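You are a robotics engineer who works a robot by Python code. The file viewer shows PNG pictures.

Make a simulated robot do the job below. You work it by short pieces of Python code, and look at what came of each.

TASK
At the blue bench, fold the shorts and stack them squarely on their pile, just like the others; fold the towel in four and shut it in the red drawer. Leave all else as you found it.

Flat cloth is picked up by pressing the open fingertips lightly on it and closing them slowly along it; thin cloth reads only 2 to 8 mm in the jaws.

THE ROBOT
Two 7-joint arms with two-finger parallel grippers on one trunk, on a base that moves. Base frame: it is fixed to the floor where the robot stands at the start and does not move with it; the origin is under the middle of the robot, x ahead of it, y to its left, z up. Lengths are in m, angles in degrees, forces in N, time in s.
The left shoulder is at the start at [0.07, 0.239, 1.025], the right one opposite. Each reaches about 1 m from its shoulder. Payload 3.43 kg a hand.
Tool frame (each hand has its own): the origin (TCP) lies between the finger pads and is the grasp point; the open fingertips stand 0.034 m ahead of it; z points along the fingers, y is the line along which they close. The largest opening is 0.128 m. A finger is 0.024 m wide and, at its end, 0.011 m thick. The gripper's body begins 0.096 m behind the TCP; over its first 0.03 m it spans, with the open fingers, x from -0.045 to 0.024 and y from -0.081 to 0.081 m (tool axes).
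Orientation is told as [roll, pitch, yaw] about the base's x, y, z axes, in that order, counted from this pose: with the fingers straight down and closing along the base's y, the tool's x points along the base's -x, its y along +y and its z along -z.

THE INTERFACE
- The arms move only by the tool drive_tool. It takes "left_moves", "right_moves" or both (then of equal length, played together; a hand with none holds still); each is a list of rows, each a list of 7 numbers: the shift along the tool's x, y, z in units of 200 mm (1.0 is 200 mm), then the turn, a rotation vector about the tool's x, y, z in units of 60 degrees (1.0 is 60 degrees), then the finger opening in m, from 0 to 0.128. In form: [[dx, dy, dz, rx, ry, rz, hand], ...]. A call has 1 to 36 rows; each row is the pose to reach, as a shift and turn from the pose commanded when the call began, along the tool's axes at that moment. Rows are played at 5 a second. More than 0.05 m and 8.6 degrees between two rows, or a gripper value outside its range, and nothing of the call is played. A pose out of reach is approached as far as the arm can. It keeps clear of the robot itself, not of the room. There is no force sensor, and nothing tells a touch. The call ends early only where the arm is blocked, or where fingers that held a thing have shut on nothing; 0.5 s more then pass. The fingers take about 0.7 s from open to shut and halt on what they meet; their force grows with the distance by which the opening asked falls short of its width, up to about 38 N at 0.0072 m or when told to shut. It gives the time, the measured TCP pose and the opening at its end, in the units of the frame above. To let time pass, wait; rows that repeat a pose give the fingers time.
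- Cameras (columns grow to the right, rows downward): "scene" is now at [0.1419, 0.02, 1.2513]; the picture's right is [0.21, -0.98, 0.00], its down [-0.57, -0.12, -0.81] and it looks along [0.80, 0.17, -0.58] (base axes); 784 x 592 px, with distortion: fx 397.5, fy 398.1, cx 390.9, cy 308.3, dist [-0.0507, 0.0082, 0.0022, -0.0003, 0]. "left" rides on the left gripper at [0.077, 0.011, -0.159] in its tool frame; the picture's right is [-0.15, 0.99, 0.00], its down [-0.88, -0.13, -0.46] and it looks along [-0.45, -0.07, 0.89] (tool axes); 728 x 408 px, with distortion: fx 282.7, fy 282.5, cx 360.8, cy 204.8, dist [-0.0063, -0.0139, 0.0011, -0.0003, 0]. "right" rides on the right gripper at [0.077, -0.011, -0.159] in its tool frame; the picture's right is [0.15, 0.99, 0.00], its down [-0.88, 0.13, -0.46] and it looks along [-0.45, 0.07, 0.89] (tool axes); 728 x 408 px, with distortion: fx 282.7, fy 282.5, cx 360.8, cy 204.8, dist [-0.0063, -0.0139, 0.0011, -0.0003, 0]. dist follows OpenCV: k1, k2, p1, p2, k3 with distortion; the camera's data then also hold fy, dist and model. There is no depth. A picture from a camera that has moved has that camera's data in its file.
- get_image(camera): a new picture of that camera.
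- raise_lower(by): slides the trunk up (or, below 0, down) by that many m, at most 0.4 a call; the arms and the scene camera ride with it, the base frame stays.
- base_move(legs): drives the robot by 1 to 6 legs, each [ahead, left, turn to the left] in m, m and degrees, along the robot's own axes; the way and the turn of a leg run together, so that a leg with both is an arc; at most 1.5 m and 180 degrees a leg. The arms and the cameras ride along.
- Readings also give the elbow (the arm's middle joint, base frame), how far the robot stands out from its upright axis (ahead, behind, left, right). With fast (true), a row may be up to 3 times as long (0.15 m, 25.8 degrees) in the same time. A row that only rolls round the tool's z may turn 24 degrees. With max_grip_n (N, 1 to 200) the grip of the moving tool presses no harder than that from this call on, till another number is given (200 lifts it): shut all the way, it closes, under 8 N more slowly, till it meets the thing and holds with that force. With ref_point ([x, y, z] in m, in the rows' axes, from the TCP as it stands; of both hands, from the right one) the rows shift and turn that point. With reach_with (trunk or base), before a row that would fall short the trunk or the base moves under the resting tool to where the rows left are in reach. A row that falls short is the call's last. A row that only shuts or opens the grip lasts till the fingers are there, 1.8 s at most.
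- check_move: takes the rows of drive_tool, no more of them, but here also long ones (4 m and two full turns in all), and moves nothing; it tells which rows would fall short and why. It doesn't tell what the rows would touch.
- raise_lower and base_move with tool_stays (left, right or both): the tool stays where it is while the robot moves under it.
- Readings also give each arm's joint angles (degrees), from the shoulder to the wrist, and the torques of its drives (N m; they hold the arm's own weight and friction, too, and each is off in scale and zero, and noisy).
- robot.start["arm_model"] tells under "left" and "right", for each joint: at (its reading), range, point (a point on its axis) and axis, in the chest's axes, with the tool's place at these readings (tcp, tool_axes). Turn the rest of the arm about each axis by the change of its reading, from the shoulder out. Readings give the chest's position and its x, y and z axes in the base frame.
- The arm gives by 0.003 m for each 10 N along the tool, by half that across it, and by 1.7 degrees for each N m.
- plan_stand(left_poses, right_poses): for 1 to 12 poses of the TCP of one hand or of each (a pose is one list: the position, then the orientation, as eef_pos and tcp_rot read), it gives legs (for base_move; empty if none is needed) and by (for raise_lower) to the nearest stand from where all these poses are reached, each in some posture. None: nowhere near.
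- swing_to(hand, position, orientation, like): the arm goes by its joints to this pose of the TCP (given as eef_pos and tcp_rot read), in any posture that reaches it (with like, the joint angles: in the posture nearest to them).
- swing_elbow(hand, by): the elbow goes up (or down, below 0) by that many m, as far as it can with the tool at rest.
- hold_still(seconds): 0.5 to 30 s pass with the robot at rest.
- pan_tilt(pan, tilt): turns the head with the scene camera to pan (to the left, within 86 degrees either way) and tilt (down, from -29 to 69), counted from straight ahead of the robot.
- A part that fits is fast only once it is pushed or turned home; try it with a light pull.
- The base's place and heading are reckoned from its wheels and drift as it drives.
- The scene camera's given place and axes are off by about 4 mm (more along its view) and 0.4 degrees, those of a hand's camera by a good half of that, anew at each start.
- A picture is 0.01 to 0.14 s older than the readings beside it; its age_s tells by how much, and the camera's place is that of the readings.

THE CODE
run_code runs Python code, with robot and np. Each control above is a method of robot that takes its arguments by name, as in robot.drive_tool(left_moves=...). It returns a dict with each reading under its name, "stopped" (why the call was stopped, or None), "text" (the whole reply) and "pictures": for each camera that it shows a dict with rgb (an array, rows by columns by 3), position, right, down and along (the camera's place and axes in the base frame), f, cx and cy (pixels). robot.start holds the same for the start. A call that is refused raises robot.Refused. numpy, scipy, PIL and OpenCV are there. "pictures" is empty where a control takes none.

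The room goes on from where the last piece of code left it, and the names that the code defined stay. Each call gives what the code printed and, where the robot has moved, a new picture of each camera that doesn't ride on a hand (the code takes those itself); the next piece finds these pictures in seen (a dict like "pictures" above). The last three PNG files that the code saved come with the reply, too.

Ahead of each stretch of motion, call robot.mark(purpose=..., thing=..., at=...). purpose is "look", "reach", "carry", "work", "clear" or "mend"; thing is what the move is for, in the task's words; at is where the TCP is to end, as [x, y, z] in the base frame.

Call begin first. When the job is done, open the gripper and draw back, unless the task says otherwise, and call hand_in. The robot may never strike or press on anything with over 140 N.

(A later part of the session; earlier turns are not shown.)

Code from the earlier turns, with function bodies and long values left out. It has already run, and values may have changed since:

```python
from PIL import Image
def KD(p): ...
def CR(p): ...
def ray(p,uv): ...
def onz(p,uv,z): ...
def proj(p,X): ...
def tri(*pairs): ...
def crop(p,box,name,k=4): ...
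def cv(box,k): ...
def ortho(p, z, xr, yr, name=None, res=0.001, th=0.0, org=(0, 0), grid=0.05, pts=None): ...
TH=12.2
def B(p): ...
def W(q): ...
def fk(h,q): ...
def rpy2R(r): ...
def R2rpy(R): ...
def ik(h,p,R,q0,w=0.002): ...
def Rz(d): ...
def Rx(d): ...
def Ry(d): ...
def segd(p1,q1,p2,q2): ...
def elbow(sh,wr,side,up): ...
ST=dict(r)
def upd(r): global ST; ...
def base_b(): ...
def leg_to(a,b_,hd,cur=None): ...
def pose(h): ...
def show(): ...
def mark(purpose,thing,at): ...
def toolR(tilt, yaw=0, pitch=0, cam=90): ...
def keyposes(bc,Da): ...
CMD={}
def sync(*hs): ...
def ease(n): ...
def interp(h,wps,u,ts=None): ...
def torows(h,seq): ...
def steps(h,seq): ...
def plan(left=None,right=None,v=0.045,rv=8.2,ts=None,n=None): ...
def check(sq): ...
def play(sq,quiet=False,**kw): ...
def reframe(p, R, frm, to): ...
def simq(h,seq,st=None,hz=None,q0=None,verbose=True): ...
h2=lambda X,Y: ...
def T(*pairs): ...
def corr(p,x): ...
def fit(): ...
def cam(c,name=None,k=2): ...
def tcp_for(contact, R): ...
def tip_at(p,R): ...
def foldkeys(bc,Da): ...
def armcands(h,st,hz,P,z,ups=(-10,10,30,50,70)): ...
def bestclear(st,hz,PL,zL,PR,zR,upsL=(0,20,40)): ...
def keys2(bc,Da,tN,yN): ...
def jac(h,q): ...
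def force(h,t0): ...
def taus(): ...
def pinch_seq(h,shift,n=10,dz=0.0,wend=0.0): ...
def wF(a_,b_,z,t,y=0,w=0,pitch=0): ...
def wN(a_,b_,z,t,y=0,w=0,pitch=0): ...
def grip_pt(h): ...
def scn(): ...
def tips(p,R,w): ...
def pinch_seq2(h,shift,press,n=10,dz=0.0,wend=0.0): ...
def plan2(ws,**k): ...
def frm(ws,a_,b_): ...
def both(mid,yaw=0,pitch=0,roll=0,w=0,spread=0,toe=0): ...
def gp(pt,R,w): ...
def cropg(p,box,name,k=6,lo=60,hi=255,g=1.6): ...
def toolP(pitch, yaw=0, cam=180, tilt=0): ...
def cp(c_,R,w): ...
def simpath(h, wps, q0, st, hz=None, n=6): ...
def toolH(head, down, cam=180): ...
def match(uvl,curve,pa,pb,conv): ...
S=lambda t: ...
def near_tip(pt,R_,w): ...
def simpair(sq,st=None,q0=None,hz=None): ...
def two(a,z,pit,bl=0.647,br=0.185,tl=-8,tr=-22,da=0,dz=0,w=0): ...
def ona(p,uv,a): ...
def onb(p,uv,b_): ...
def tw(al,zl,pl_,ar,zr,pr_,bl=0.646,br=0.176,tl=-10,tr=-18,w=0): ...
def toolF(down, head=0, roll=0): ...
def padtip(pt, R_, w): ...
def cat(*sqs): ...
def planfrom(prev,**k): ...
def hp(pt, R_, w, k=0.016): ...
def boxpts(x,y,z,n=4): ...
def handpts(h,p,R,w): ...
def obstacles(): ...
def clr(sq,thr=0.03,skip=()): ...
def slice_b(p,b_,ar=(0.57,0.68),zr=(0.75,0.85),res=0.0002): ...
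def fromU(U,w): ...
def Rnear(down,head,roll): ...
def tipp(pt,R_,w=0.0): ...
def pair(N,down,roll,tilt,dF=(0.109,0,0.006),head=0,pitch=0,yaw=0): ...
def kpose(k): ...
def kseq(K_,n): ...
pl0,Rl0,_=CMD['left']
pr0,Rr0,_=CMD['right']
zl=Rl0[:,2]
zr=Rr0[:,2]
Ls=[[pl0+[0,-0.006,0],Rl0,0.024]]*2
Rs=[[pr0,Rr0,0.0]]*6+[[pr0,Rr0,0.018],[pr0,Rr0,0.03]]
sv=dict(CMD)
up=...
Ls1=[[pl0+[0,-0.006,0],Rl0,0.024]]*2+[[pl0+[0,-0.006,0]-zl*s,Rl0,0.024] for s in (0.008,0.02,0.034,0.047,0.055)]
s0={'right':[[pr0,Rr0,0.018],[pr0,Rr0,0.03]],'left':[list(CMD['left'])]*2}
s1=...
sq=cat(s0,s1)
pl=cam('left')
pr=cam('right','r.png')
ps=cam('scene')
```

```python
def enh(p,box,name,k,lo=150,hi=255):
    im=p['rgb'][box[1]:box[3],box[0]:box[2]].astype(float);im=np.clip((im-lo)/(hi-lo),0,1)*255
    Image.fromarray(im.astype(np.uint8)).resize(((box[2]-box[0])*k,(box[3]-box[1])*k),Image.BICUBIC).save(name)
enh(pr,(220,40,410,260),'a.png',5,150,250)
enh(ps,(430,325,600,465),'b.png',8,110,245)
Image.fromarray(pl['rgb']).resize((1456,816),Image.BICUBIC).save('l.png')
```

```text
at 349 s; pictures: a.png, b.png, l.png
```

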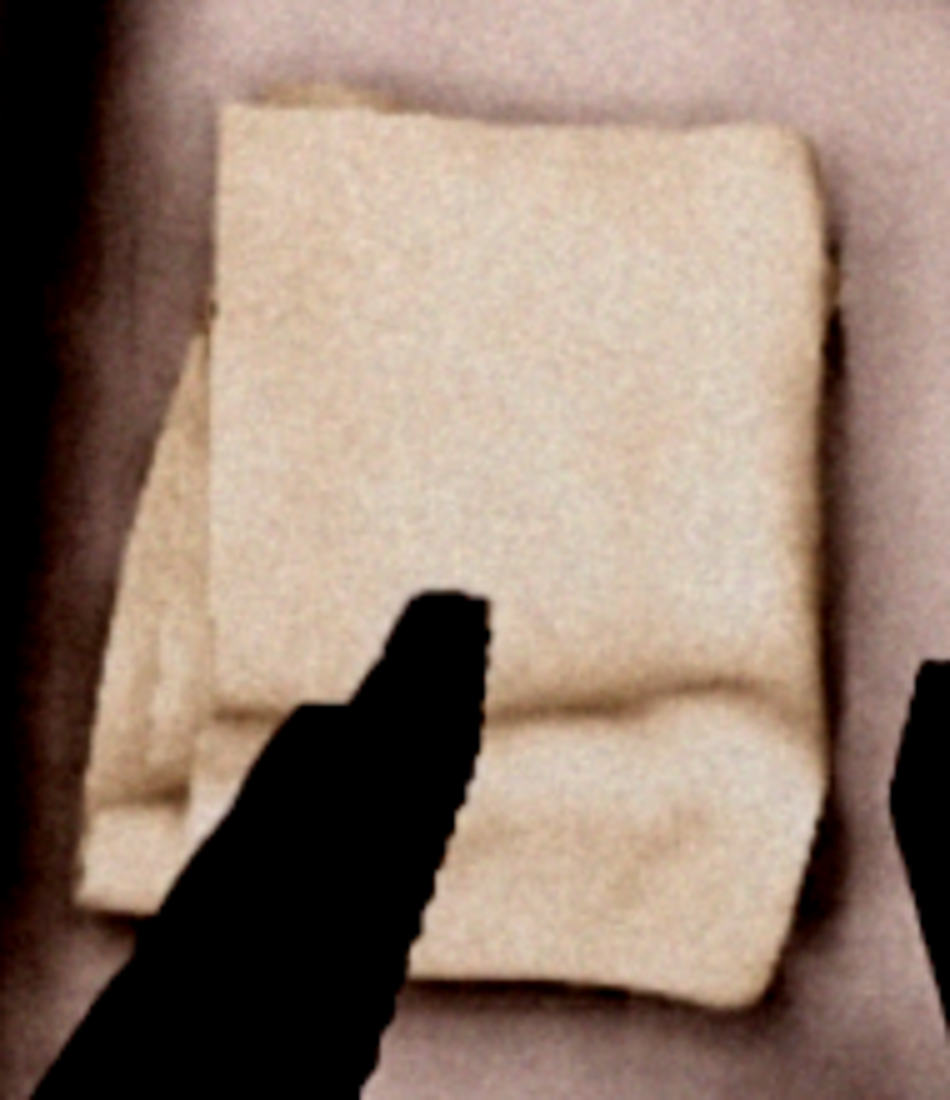

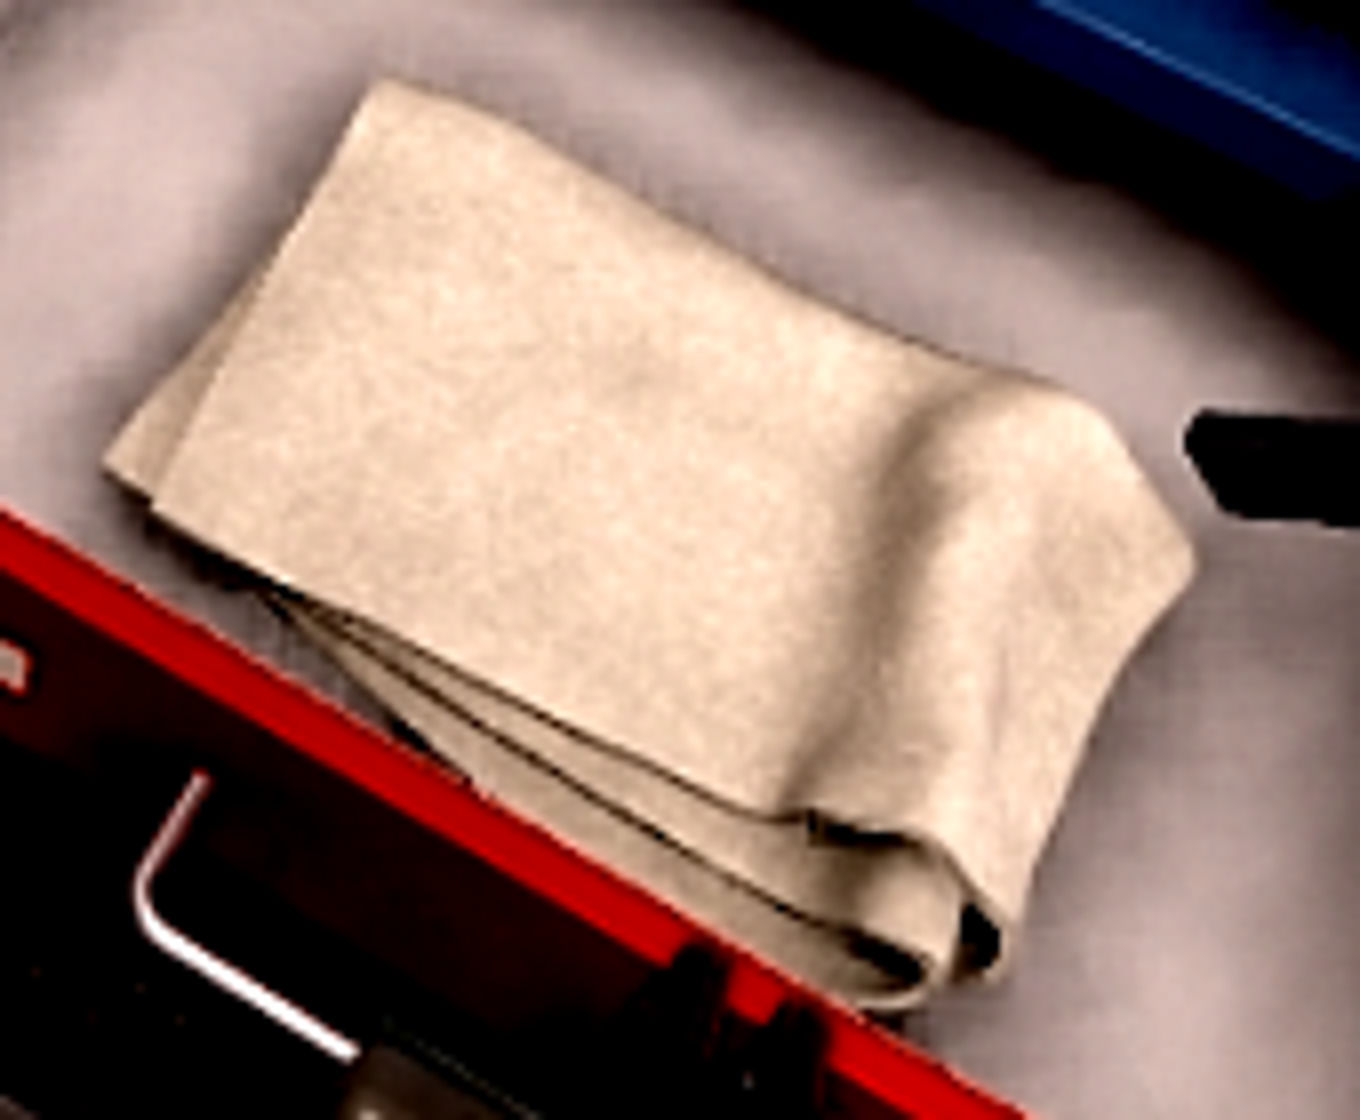

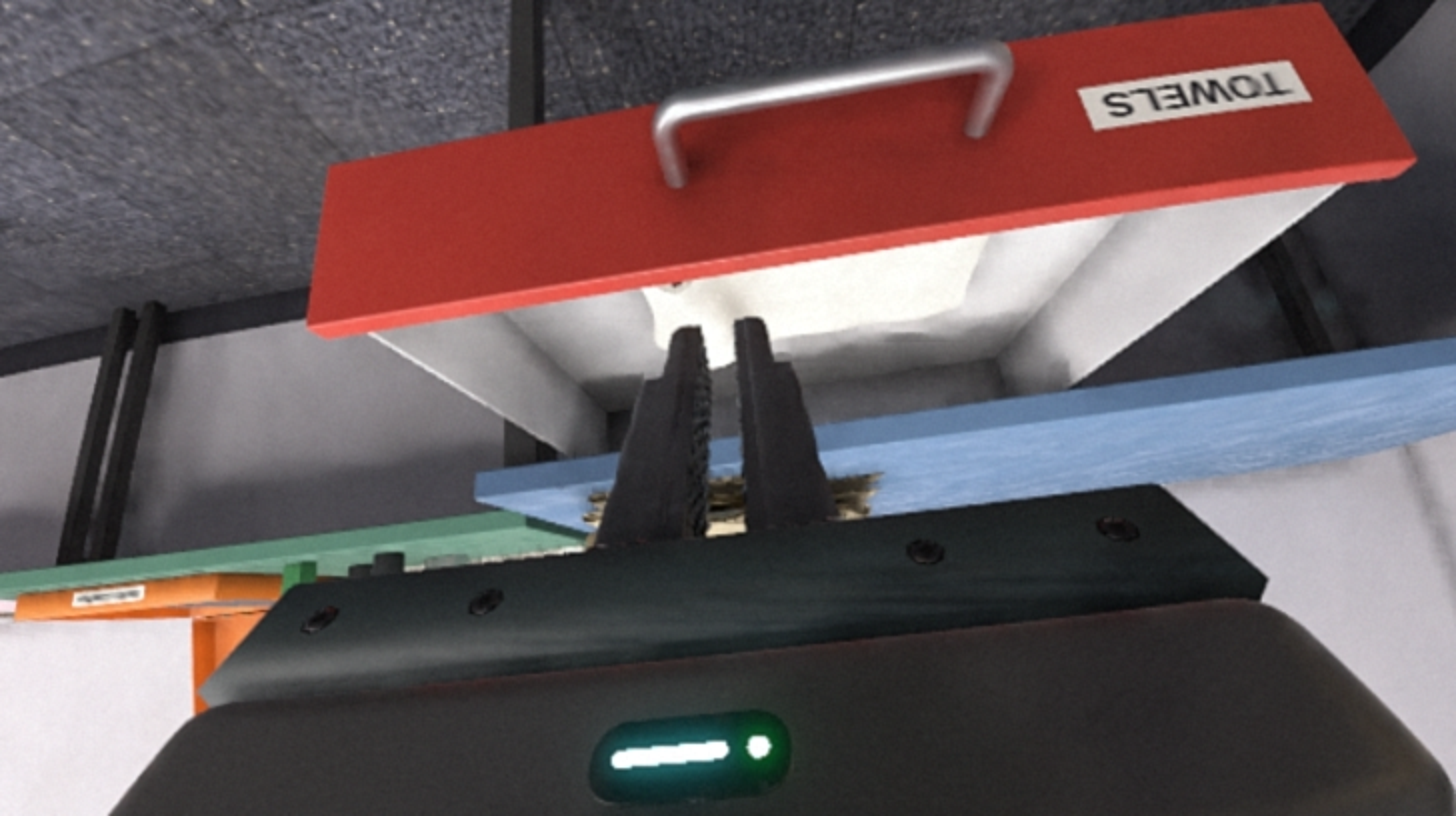

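```python
ca=cv((220,40),5);cb=cv((430,325),8)
for nm,a,b in (('top near end',(220,105),(152,508)),('far end',(795,128),(382,80)),('far fold',(755,1003),(1195,565)),('ridge far',(825,790),(1085,400)),('ridge near start',(195,745),(815,812)),('inner near',(82,860),(925,935))):
    print(nm,T((pr,ca(*a)),(ps,cb(*b))))
print('floor corner FL',B(onz(pr,h2(483,12),0.68)),B(onz(pr,h2(483,12),0.687)),'BL',ona(pr,h2(483,12),0.372))
print('handle',T((pl,h2(677,183)),(pr,h2(322,372))),T((pl,h2(976,133)),(pr,h2(361,153))))
```

```text
top near end (array([0.4186, 0.1652, 0.7021]), [0.0011, 0.0011])
far end (array([0.5787, 0.1772, 0.7033]), [0.0004, 0.0004])
far fold (array([ 0.566 , -0.0778,  0.6997]), [0.0002, 0.0002])
ridge far (array([ 0.5771, -0.0316,  0.7291]), [0.0007, 0.0007])
ridge near start (array([ 0.433 , -0.0197,  0.714 ]), [0.0035, 0.0035])
inner near (array([ 0.4138, -0.052 ,  0.7261]), [0.0019, 0.0019])
floor corner FL [0.3699 0.2794 0.68  ] [0.3725 0.2716 0.687 ] BL [0.372  0.273  0.6858]
handle (array([ 0.3375, -0.0262,  0.7333]), [0.0043, 0.0043]) (array([0.3346, 0.1059, 0.735 ]), [0.0023, 0.0023])
at 349 s; pictures: none, as the robot has not moved
```

```python
Rp=toolR(-32,-3,0,cam=-90);wp_=0.094
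c1=np.array([0.505,-0.020,0.75]);c2=np.array([0.505,-0.030,0.699])
s1=plan(right=[cp(c1,Rp,wp_)],v=0.03)
s2=planfrom(s1,right=[cp(c2,Rp,wp_)],v=0.012)
s2['right']+=[list(s2['right'][-1])]
s3=planfrom(s2,right=[cp(c2+[0,-0.003,0.05],Rp,wp_),(np.array([0.525,-0.10,0.885]),toolR(-42,-6,3,cam=-90),0.128)],v=0.03)
sq=cat(s1,s2,s3);clr({'right':sq['right'],'left':[CMD['left']]*len(sq['right'])},0.035);check(sq)
mark('work','towel',s2['right'][-1][0])
r=play(cat(s1,s2))
pr=cam('right','r0.png')
mark('clear','towel',s3['right'][-1][0])
r=play(s3)
pr=cam('right');ps=cam('scene');pl=cam('left')
enh(pr,(200,20,430,260),'a.png',5,150,250)
enh(ps,(430,325,600,465),'b.png',8,110,245)
```

```text
right {('f+', 'floor'): (0.0115, 12), ('f-', 'floor'): (0.0115, 12)}
left {}
hand-hand 0.097 9
21 rows: every row is in reach
t 351.8 stopped None base [-0.0846  0.006  12.4   ] chest z 1.2846
left [ 0.3002 -0.01    0.8501] rpy [  0.5 -44.9  -0.4] w 0.0106 elbow [0.149 0.312 0.918] 
   q [31.6, 5.4, -94.2, 123.9, -14.5, -110.0, 78.1] tau [12.75, -7.12, 5.7, 7.09, -0.68, 0.2, 0.0]
right [ 0.5042 -0.0377  0.7325] rpy [  0.1  32.2 -93.1] w 0.0938 elbow [ 0.379 -0.416  1.126] 
   q [62.9, 43.8, -106.2, 92.8, -97.7, 27.4, -28.4] tau [19.86, 7.36, 8.71, 4.04, 0.38, -0.94, 0.05]
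err right [-0.0003  0.001  -0.0012]
t 353.8 stopped None base [-0.0846  0.006  12.4   ] chest z 1.2845
left [ 0.3001 -0.01    0.8501] rpy [  0.5 -44.9  -0.4] w 0.0106 elbow [0.149 0.312 0.918] 
   q [31.6, 5.5, -94.2, 123.9, -14.5, -109.9, 78.1] tau [12.86, -6.1, 5.27, 7.06, -0.67, 0.16, 0.0]
right [ 0.5245 -0.0997  0.8843] rpy [  4.1  42.2 -93.2] w 0.1258 elbow [ 0.328 -0.515  1.198] 
   q [69.8, 61.0, -99.1, 106.9, -83.3, 29.0, -40.2] tau [17.35, 8.54, 10.46, 3.98, 0.54, -0.91, 0.07]
err right [-0.0005  0.0003 -0.0007]
at 354 s; pictures: scene, r0.png, a.png, b.png
```

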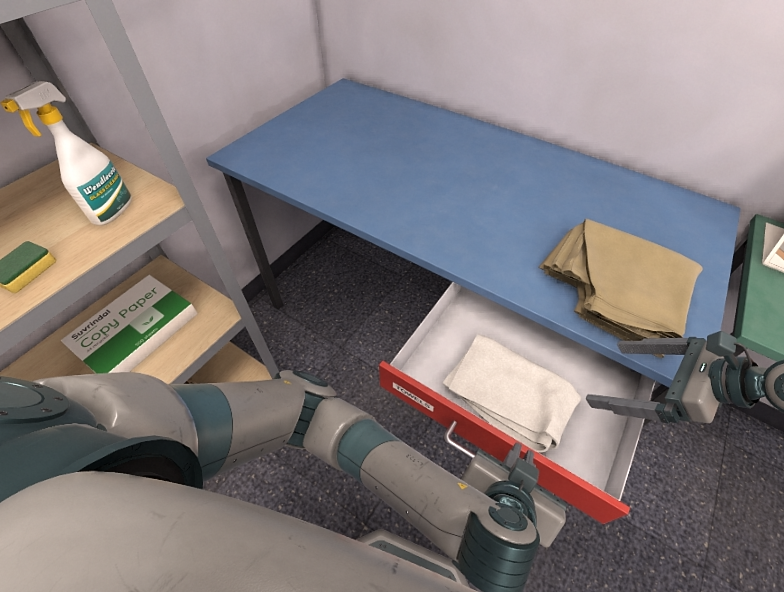

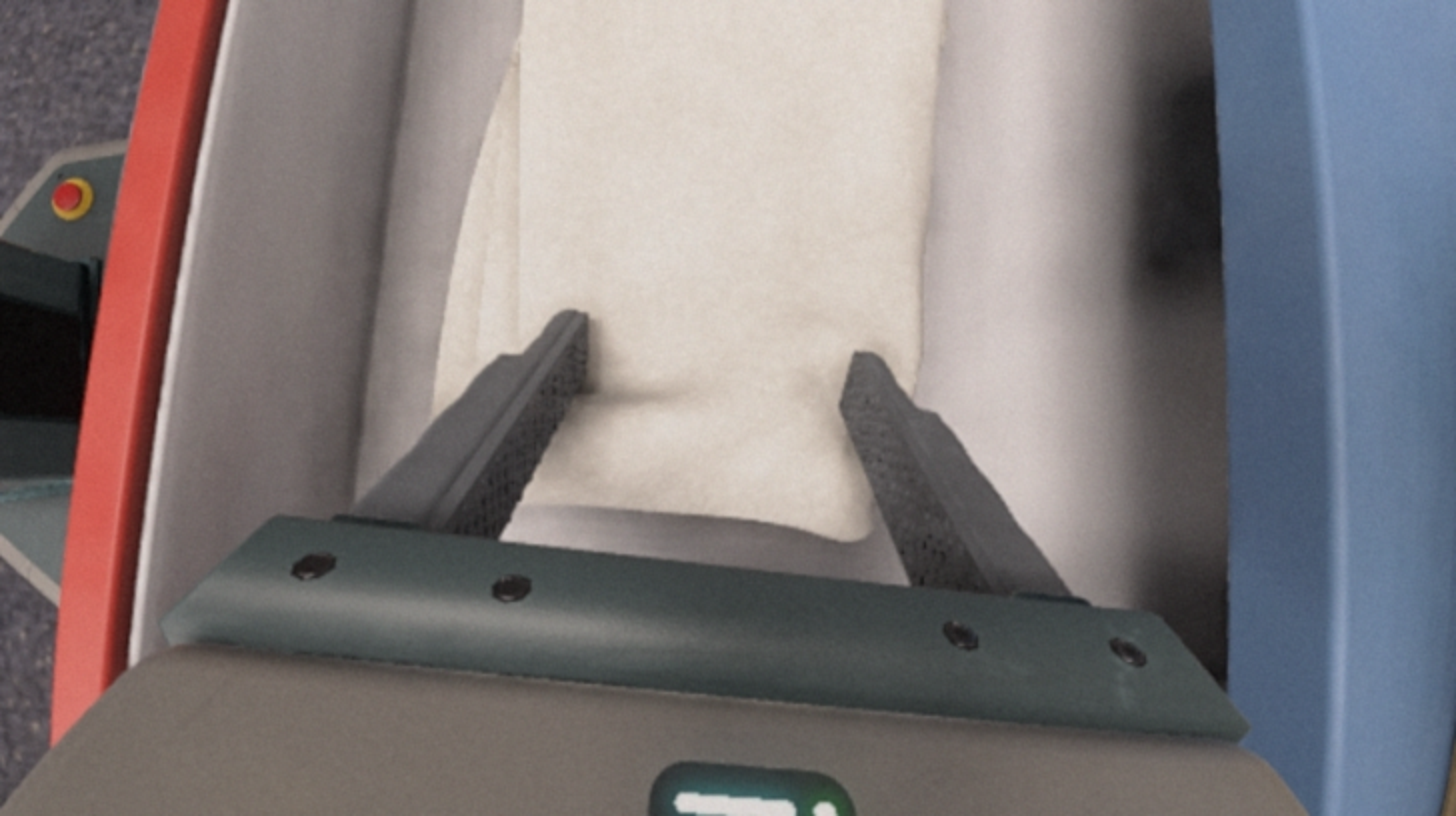

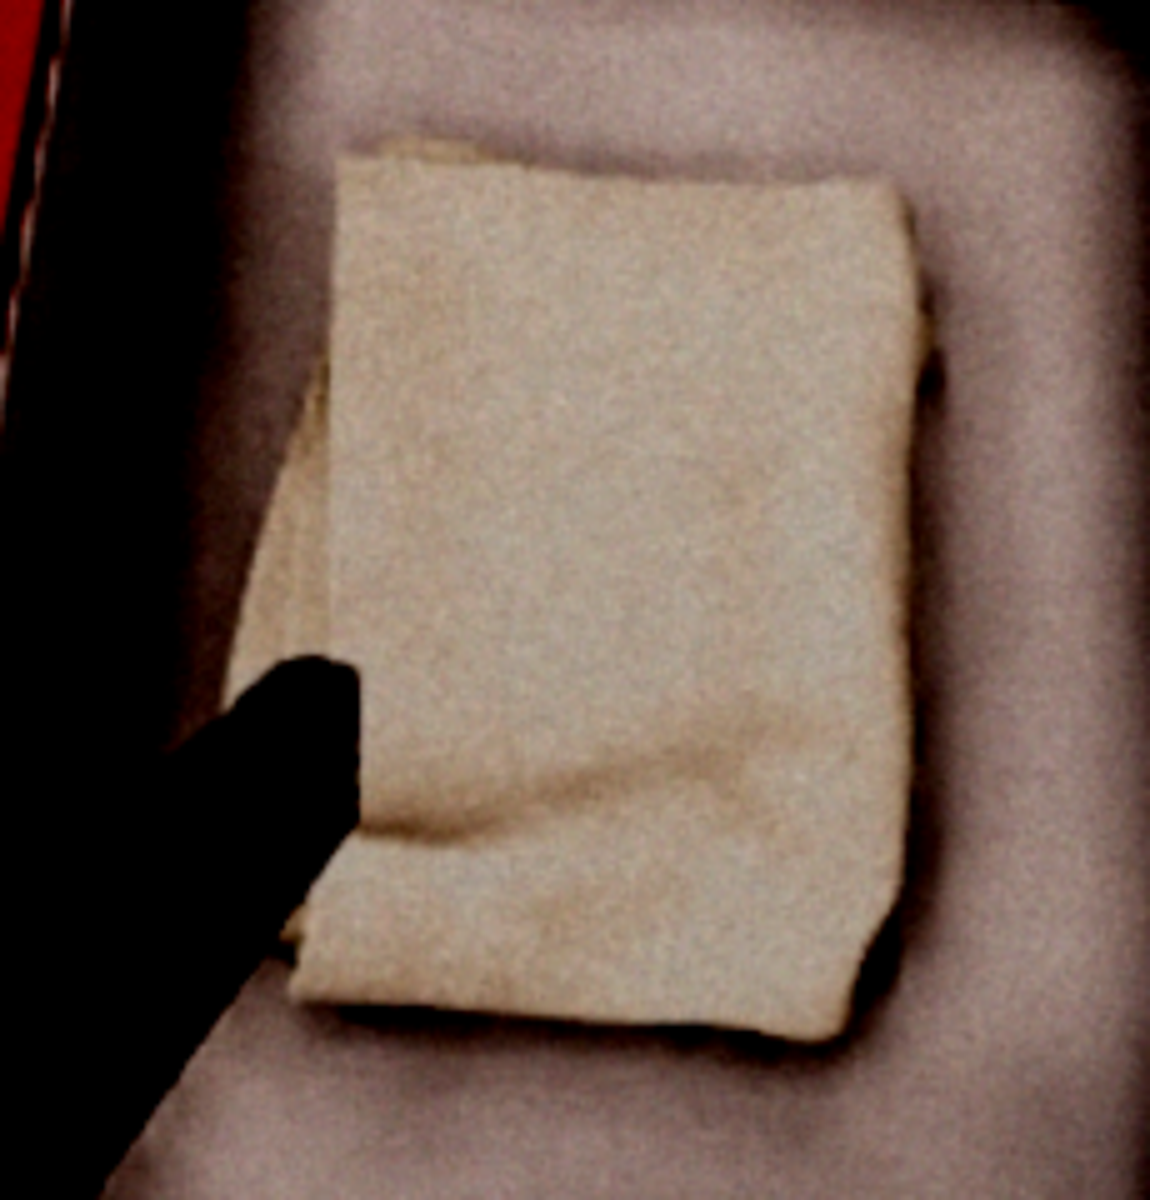

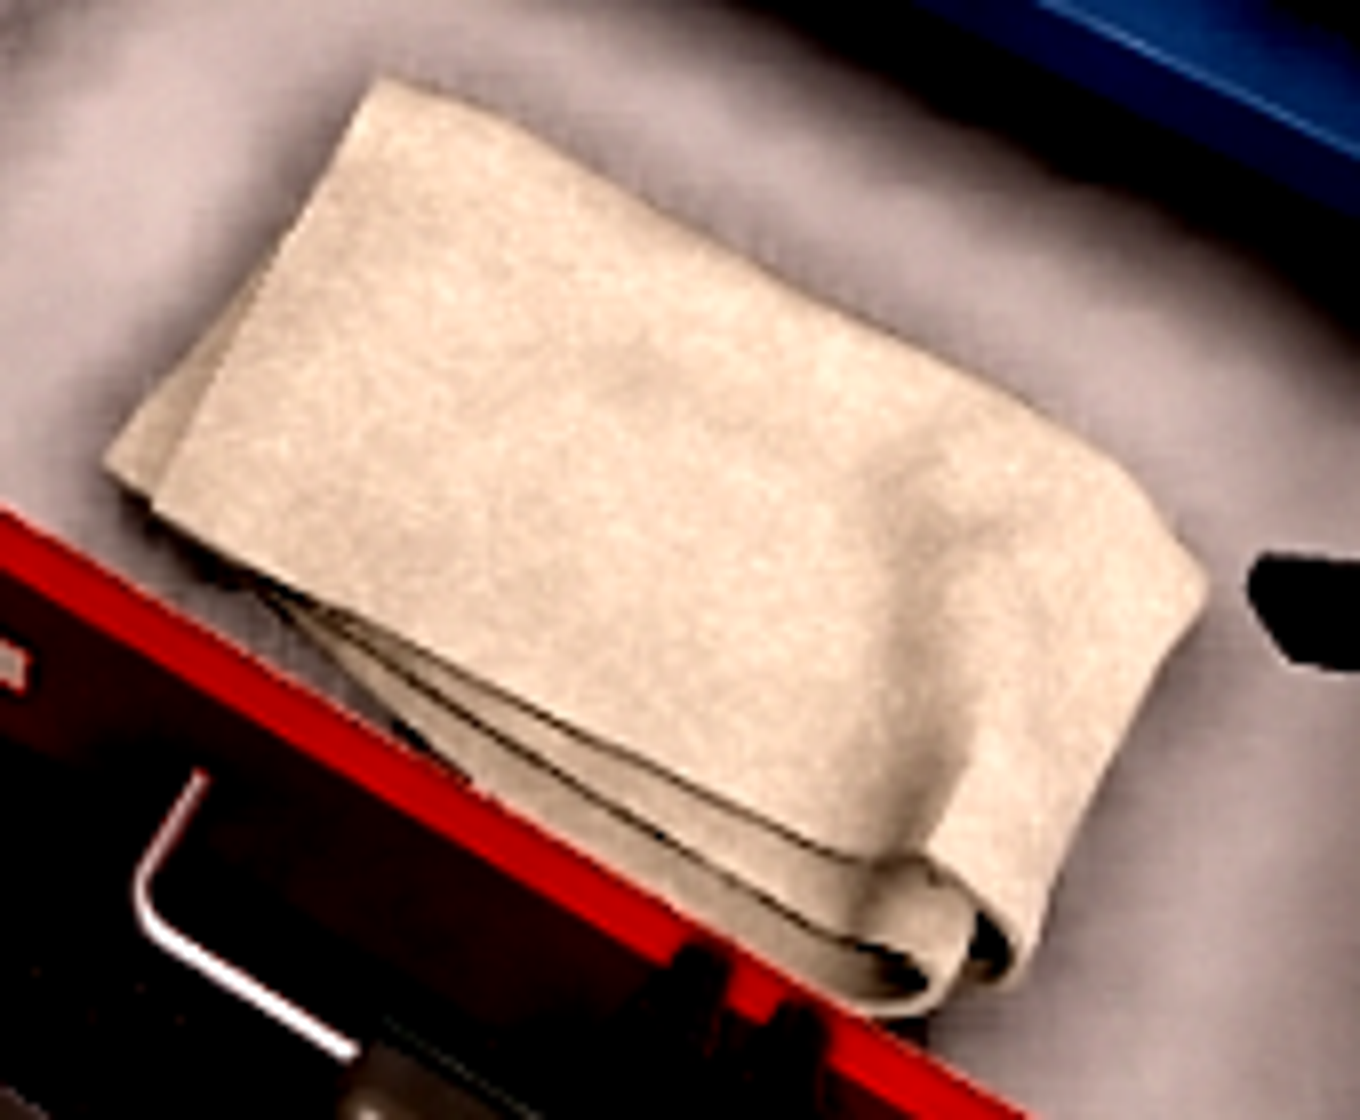

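```python
Rs_=toolF(30,-8,90)
def pushp(a,b_=0.04,z=0.746):
    up_=Rs_[:,0]*np.sign(Rs_[2,0]);return (np.array([a,b_,z])-0.012*up_-0.034*Rs_[:,2],Rs_,0.01)
rest_r=(np.array([0.47,-0.26,0.97]),toolR(-52,-6,3,cam=-90),0.128)
s1=plan(left=[(np.array([0.285,0.02,0.80]),toolF(37,-4,90),0.01),pushp(0.338)],right=[rest_r],v=0.03)
s2=planfrom(s1,left=[pushp(0.618)],v=0.028)
simpair(s1);check(s1);clr(s1,0.03)
al={'left':s1['left']+s2['left']};simpair(al);check(al);clr({'left':[pushp(0.642)]},0.03,skip=('panel','handle','floor','lwall','rwall'))
print(len(s1['left']),len(s2['left']))
for uv in ((863,0),(885,280),(903,440)): print('bench lower edge',B(onz(seen['scene'] if False else pr,h2(*uv),0.77)).round(3)) if False else None
Image.fromarray(pr['rgb']).resize((1456,816),Image.BICUBIC).save('r.png')
_=ortho(pr,0.80,(0.55,0.75),(-0.2,0.2),'o.png',res=0.0004,th=TH,grid=0.02)
```

```text
left n 10 err 0.0 end [  31.   19. -108.  113.  -36.  -84.   92.] 
   min [  31.    7. -108.  113.  -36. -108.   79.] max [ 32.  19. -94. 124. -15. -84.  92.] maxstep [0. 2. 2. 2. 3. 4. 2.] elbow [0.11 0.41 0.93] elb b max 0.41
right n 10 err 0.0 end [ 62.  85. -87. 109. -44.  39. -84.] 
   min [ 62.  61. -98. 106. -81.  30. -84.] max [ 69.  85. -87. 110. -44.  39. -43.] maxstep [1. 4. 2. 1. 6. 2. 6.] elbow [ 0.19 -0.61  1.25] elb b max -0.52
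dist [0.226 0.248 0.29  0.34  0.374] 0.381
10 rows: every row is in reach
left {('f+', 'panel'): (0.0098, 9), ('f+', 'handle'): (0.0012, 9), ('f-', 'panel'): (0.0127, 9), ('f-', 'handle'): (0.0012, 9)}
right {}
hand-hand 0.134 0
left n 24 err 0.0 end [ 48.   8. -97.  78. -15. -54.  92.] 
   min [  31.    7. -108.   78.  -36. -108.   79.] max [ 48.  19. -94. 124. -15. -54.  93.] maxstep [2. 2. 2. 4. 3. 4. 2.] elbow [0.23 0.35 1.  ] elb b max 0.41
24 rows: every row is in reach
left {('f+', 'bench'): (0.0147, 0), ('f-', 'bench'): (0.0161, 0)}
10 14
at 354 s; pictures: scene, r.png, o.png
```

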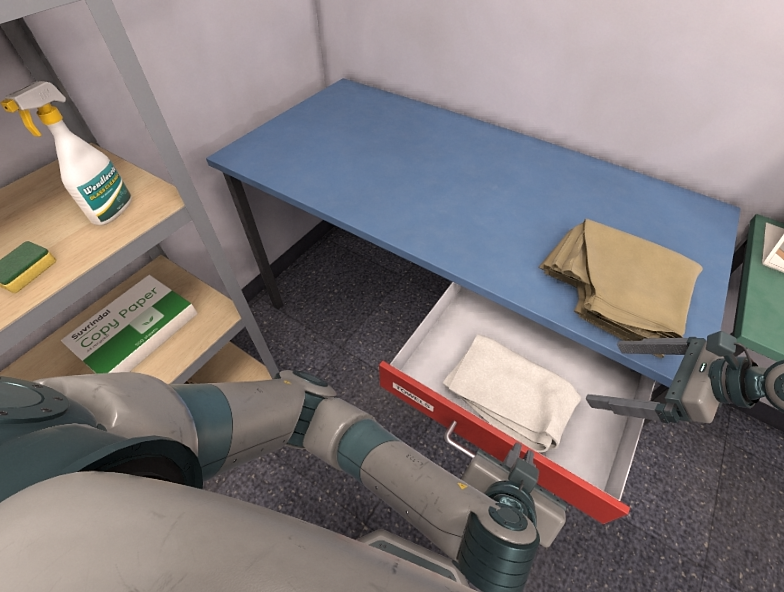

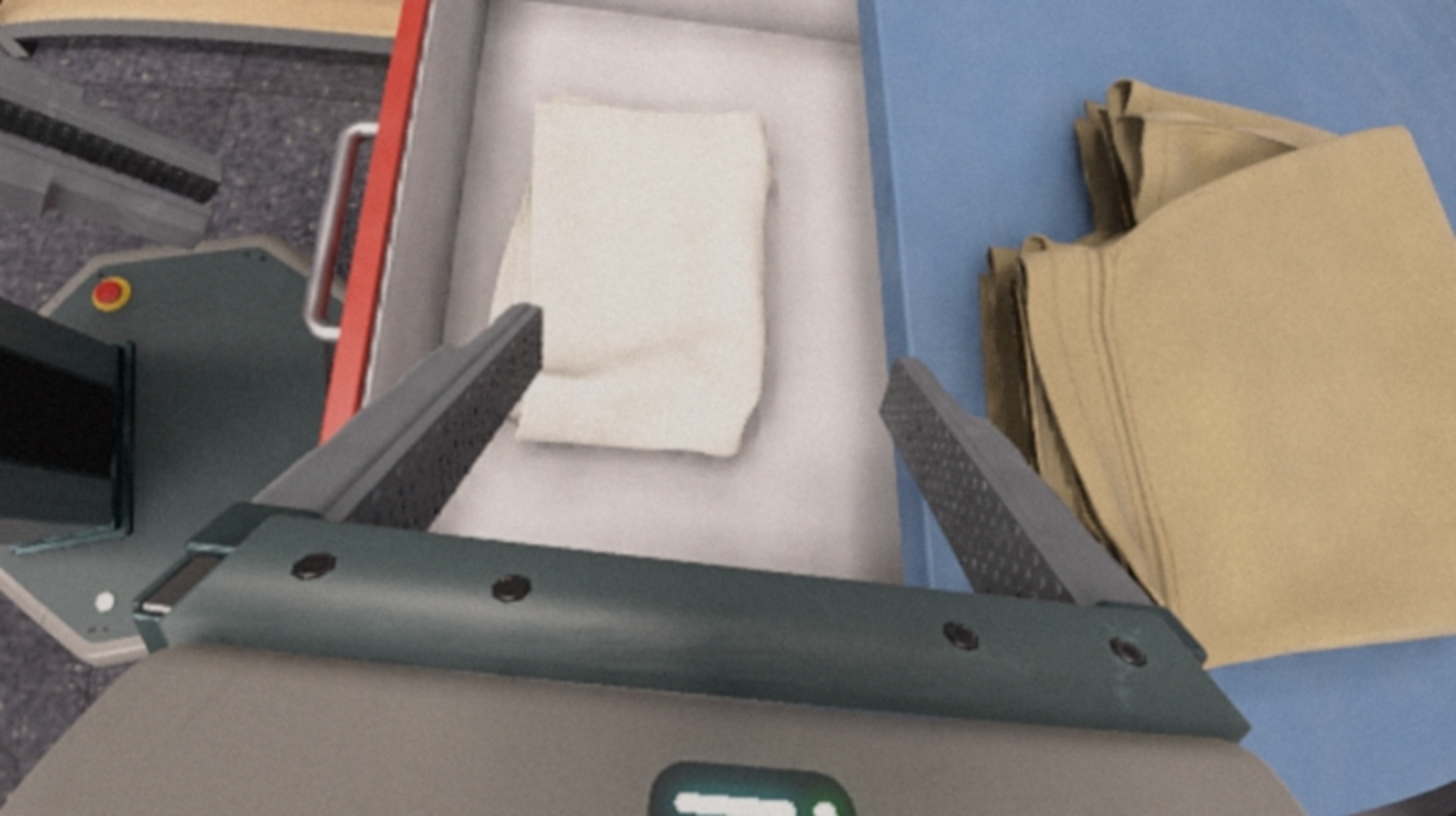

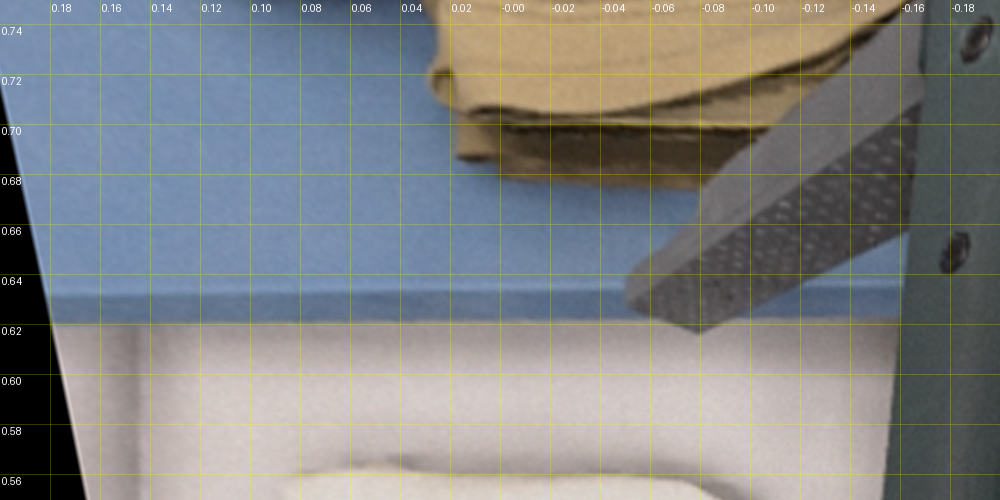

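```python
s1=plan(left=[(np.array([0.287,0.02,0.805]),toolF(37,-4,90),0.01),pushp(0.343,z=0.75)],right=[rest_r],v=0.03)
s2=planfrom(s1,left=[pushp(0.620,z=0.749)],v=0.026)
mark('reach','red drawer',s1['left'][-1][0])
r=play(s1,quiet=True);print(r['stopped'],(pose('left')[0]-CMD['left'][0]).round(4))
mark('work','red drawer',pushp(0.641,z=0.749)[0])
if not r['stopped']: r=play(s2)
pl=cam('left','l.png');pr=cam('right','r.png')
```

```text
None [0.0001 0.     0.0003]
t 359.5 stopped None base [-0.0846  0.006  12.4   ] chest z 1.2848
left [0.5826 0.0465 0.7566] rpy [  0.4 -59.8  -7.8] w 0.0108 elbow [0.238 0.356 0.999] 
   q [48.5, 8.6, -97.1, 79.9, -15.1, -56.1, 91.7] tau [23.8, -5.23, 8.99, 4.0, -0.76, 0.62, -0.03]
right [ 0.4693 -0.2592  0.9689] rpy [  5.   52.2 -92. ] w 0.1258 elbow [ 0.183 -0.614  1.254] 
   q [59.8, 85.6, -85.7, 110.5, -43.7, 38.5, -84.3] tau [8.94, 13.31, 9.91, 3.33, 0.82, -0.54, 0.03]
err left [-0.0023  0.0016  0.001 ]
at 359 s; pictures: scene, l.png, r.png
```

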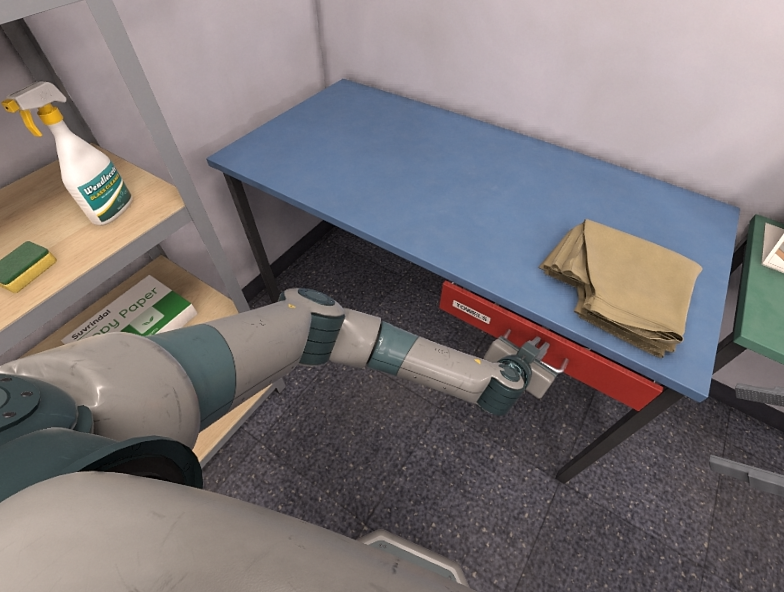

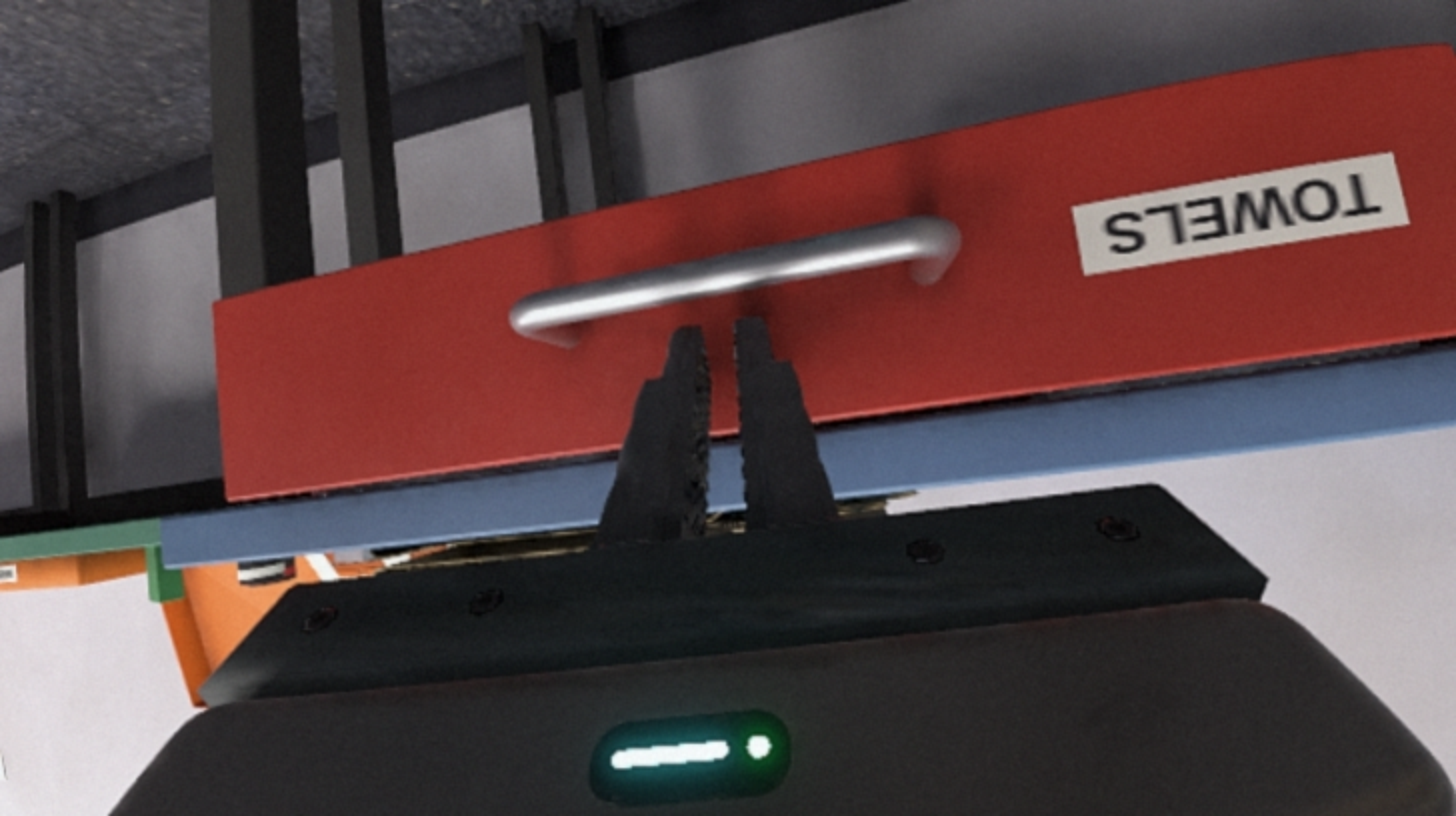

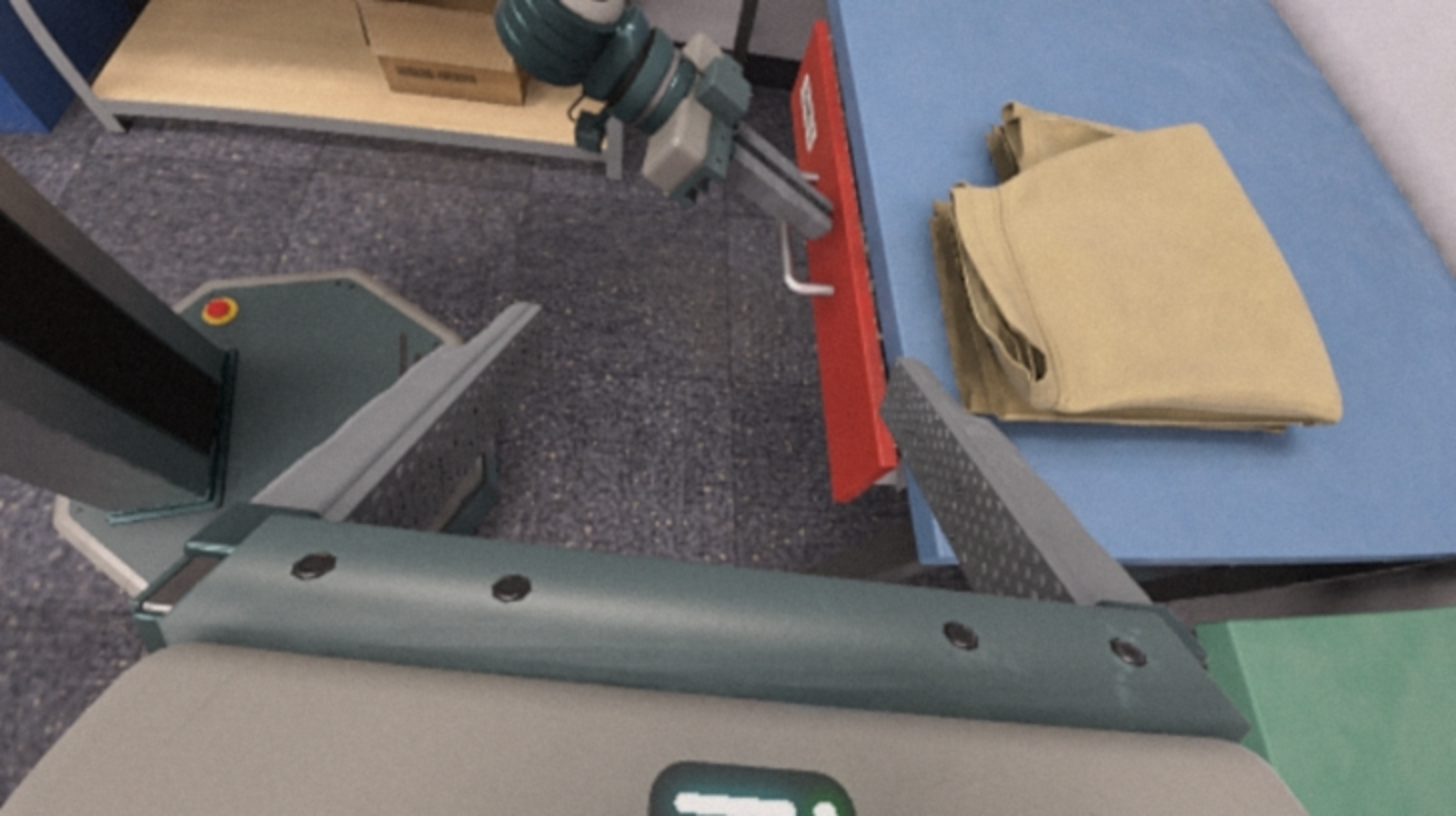

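```python
def tipa():
    p,R=pose('left');return (p+0.034*R[:,2]+0.012*R[:,0]*np.sign(R[2,0])).round(4)
print(tipa())
r=play(plan(left=[pushp(0.646,z=0.748)],v=0.007),quiet=True);print(r['stopped'],tipa(),(pose('left')[0]-CMD['left'][0]).round(4),ST['left_joint torques'])
pr=cam('right','r.png')
```

```text
[0.6177 0.042  0.7499]
None [0.6384 0.0421 0.7499] [-0.0076  0.0016  0.002 ] [28.37, -5.89, 11.19, 1.8, -1.24, 0.76, -0.13]
at 361 s; pictures: scene, r.png
```

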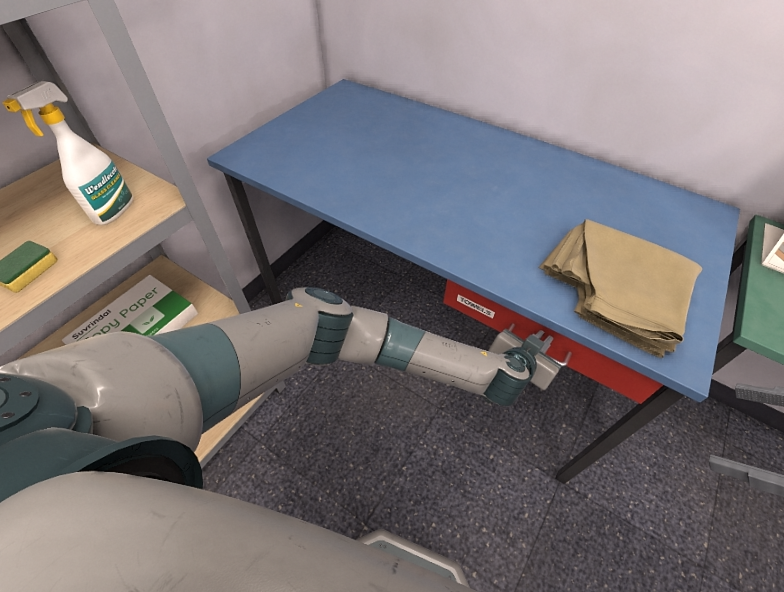

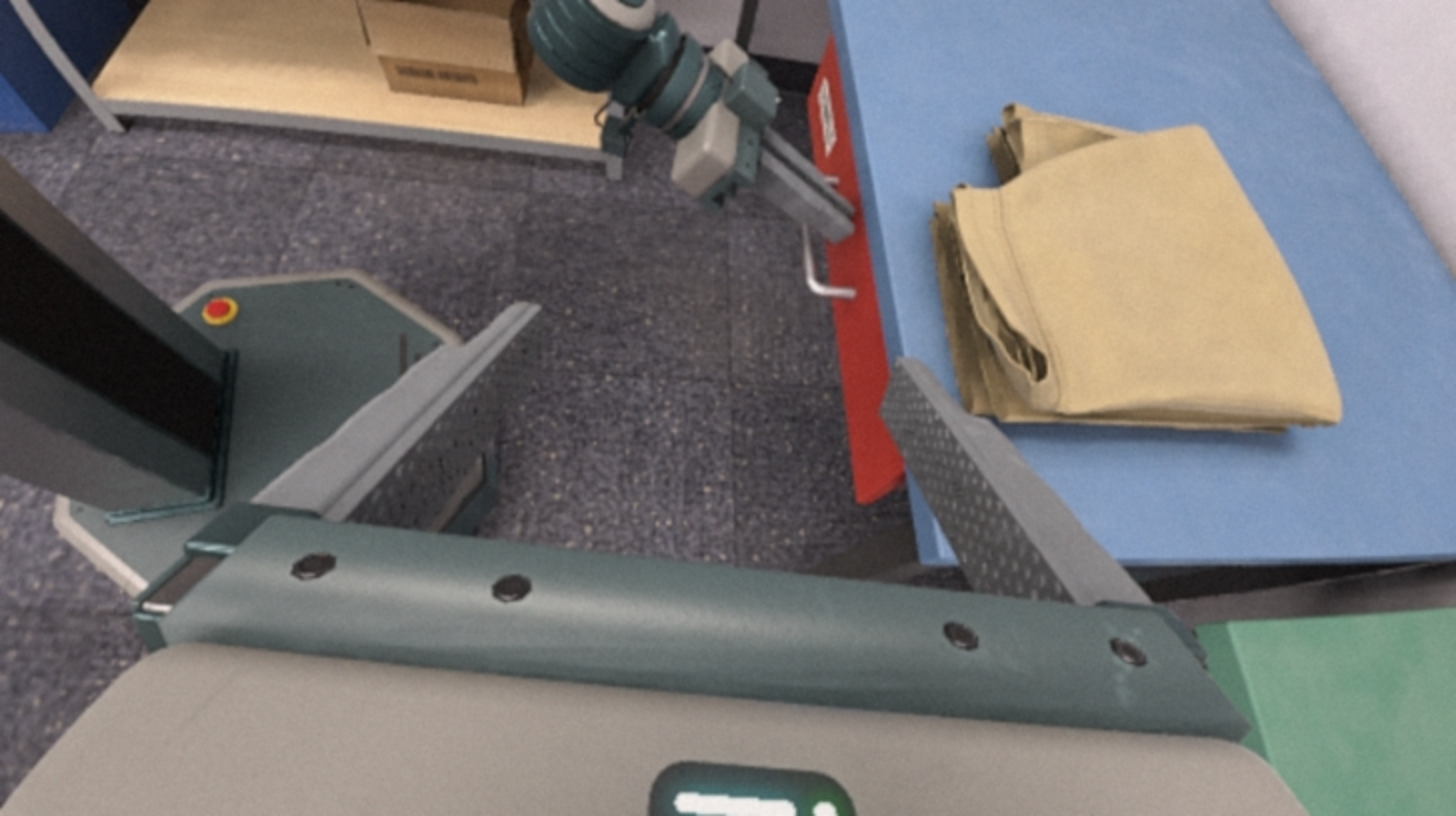

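```python
end=(np.array([0.40,0.14,0.85]),toolF(32,-10,90),0.128)
sq=plan(left=[(pushp(0.60,z=0.765)[0],Rs_,0.02),end],v=0.035);check(sq)
mark('clear','red drawer',end[0])
r=play(sq)
pl=cam('left','l.png');pr=cam('right','r.png');ps=cam('scene','s.png')
```

```text
11 rows: every row is in reach
t 363.4 stopped None base [-0.0846  0.006  12.4   ] chest z 1.2843
left [0.3997 0.1398 0.8502] rpy [ -0.1 -58.   -9.6] w 0.1281 elbow [0.161 0.507 1.021] 
   q [47.3, 31.5, -101.0, 125.6, -17.2, -77.4, 86.3] tau [17.02, 2.79, 7.17, 7.16, -0.91, 0.03, -0.04]
right [ 0.4697 -0.2591  0.9687] rpy [  4.9  52.2 -92.1] w 0.1258 elbow [ 0.182 -0.613  1.254] 
   q [59.8, 85.6, -85.7, 110.5, -43.6, 38.6, -84.4] tau [9.42, 13.64, 9.75, 3.38, 0.79, -0.5, 0.15]
err left [-0.0003 -0.0002  0.0002]
at 363 s; pictures: scene, l.png, r.png, s.png
```

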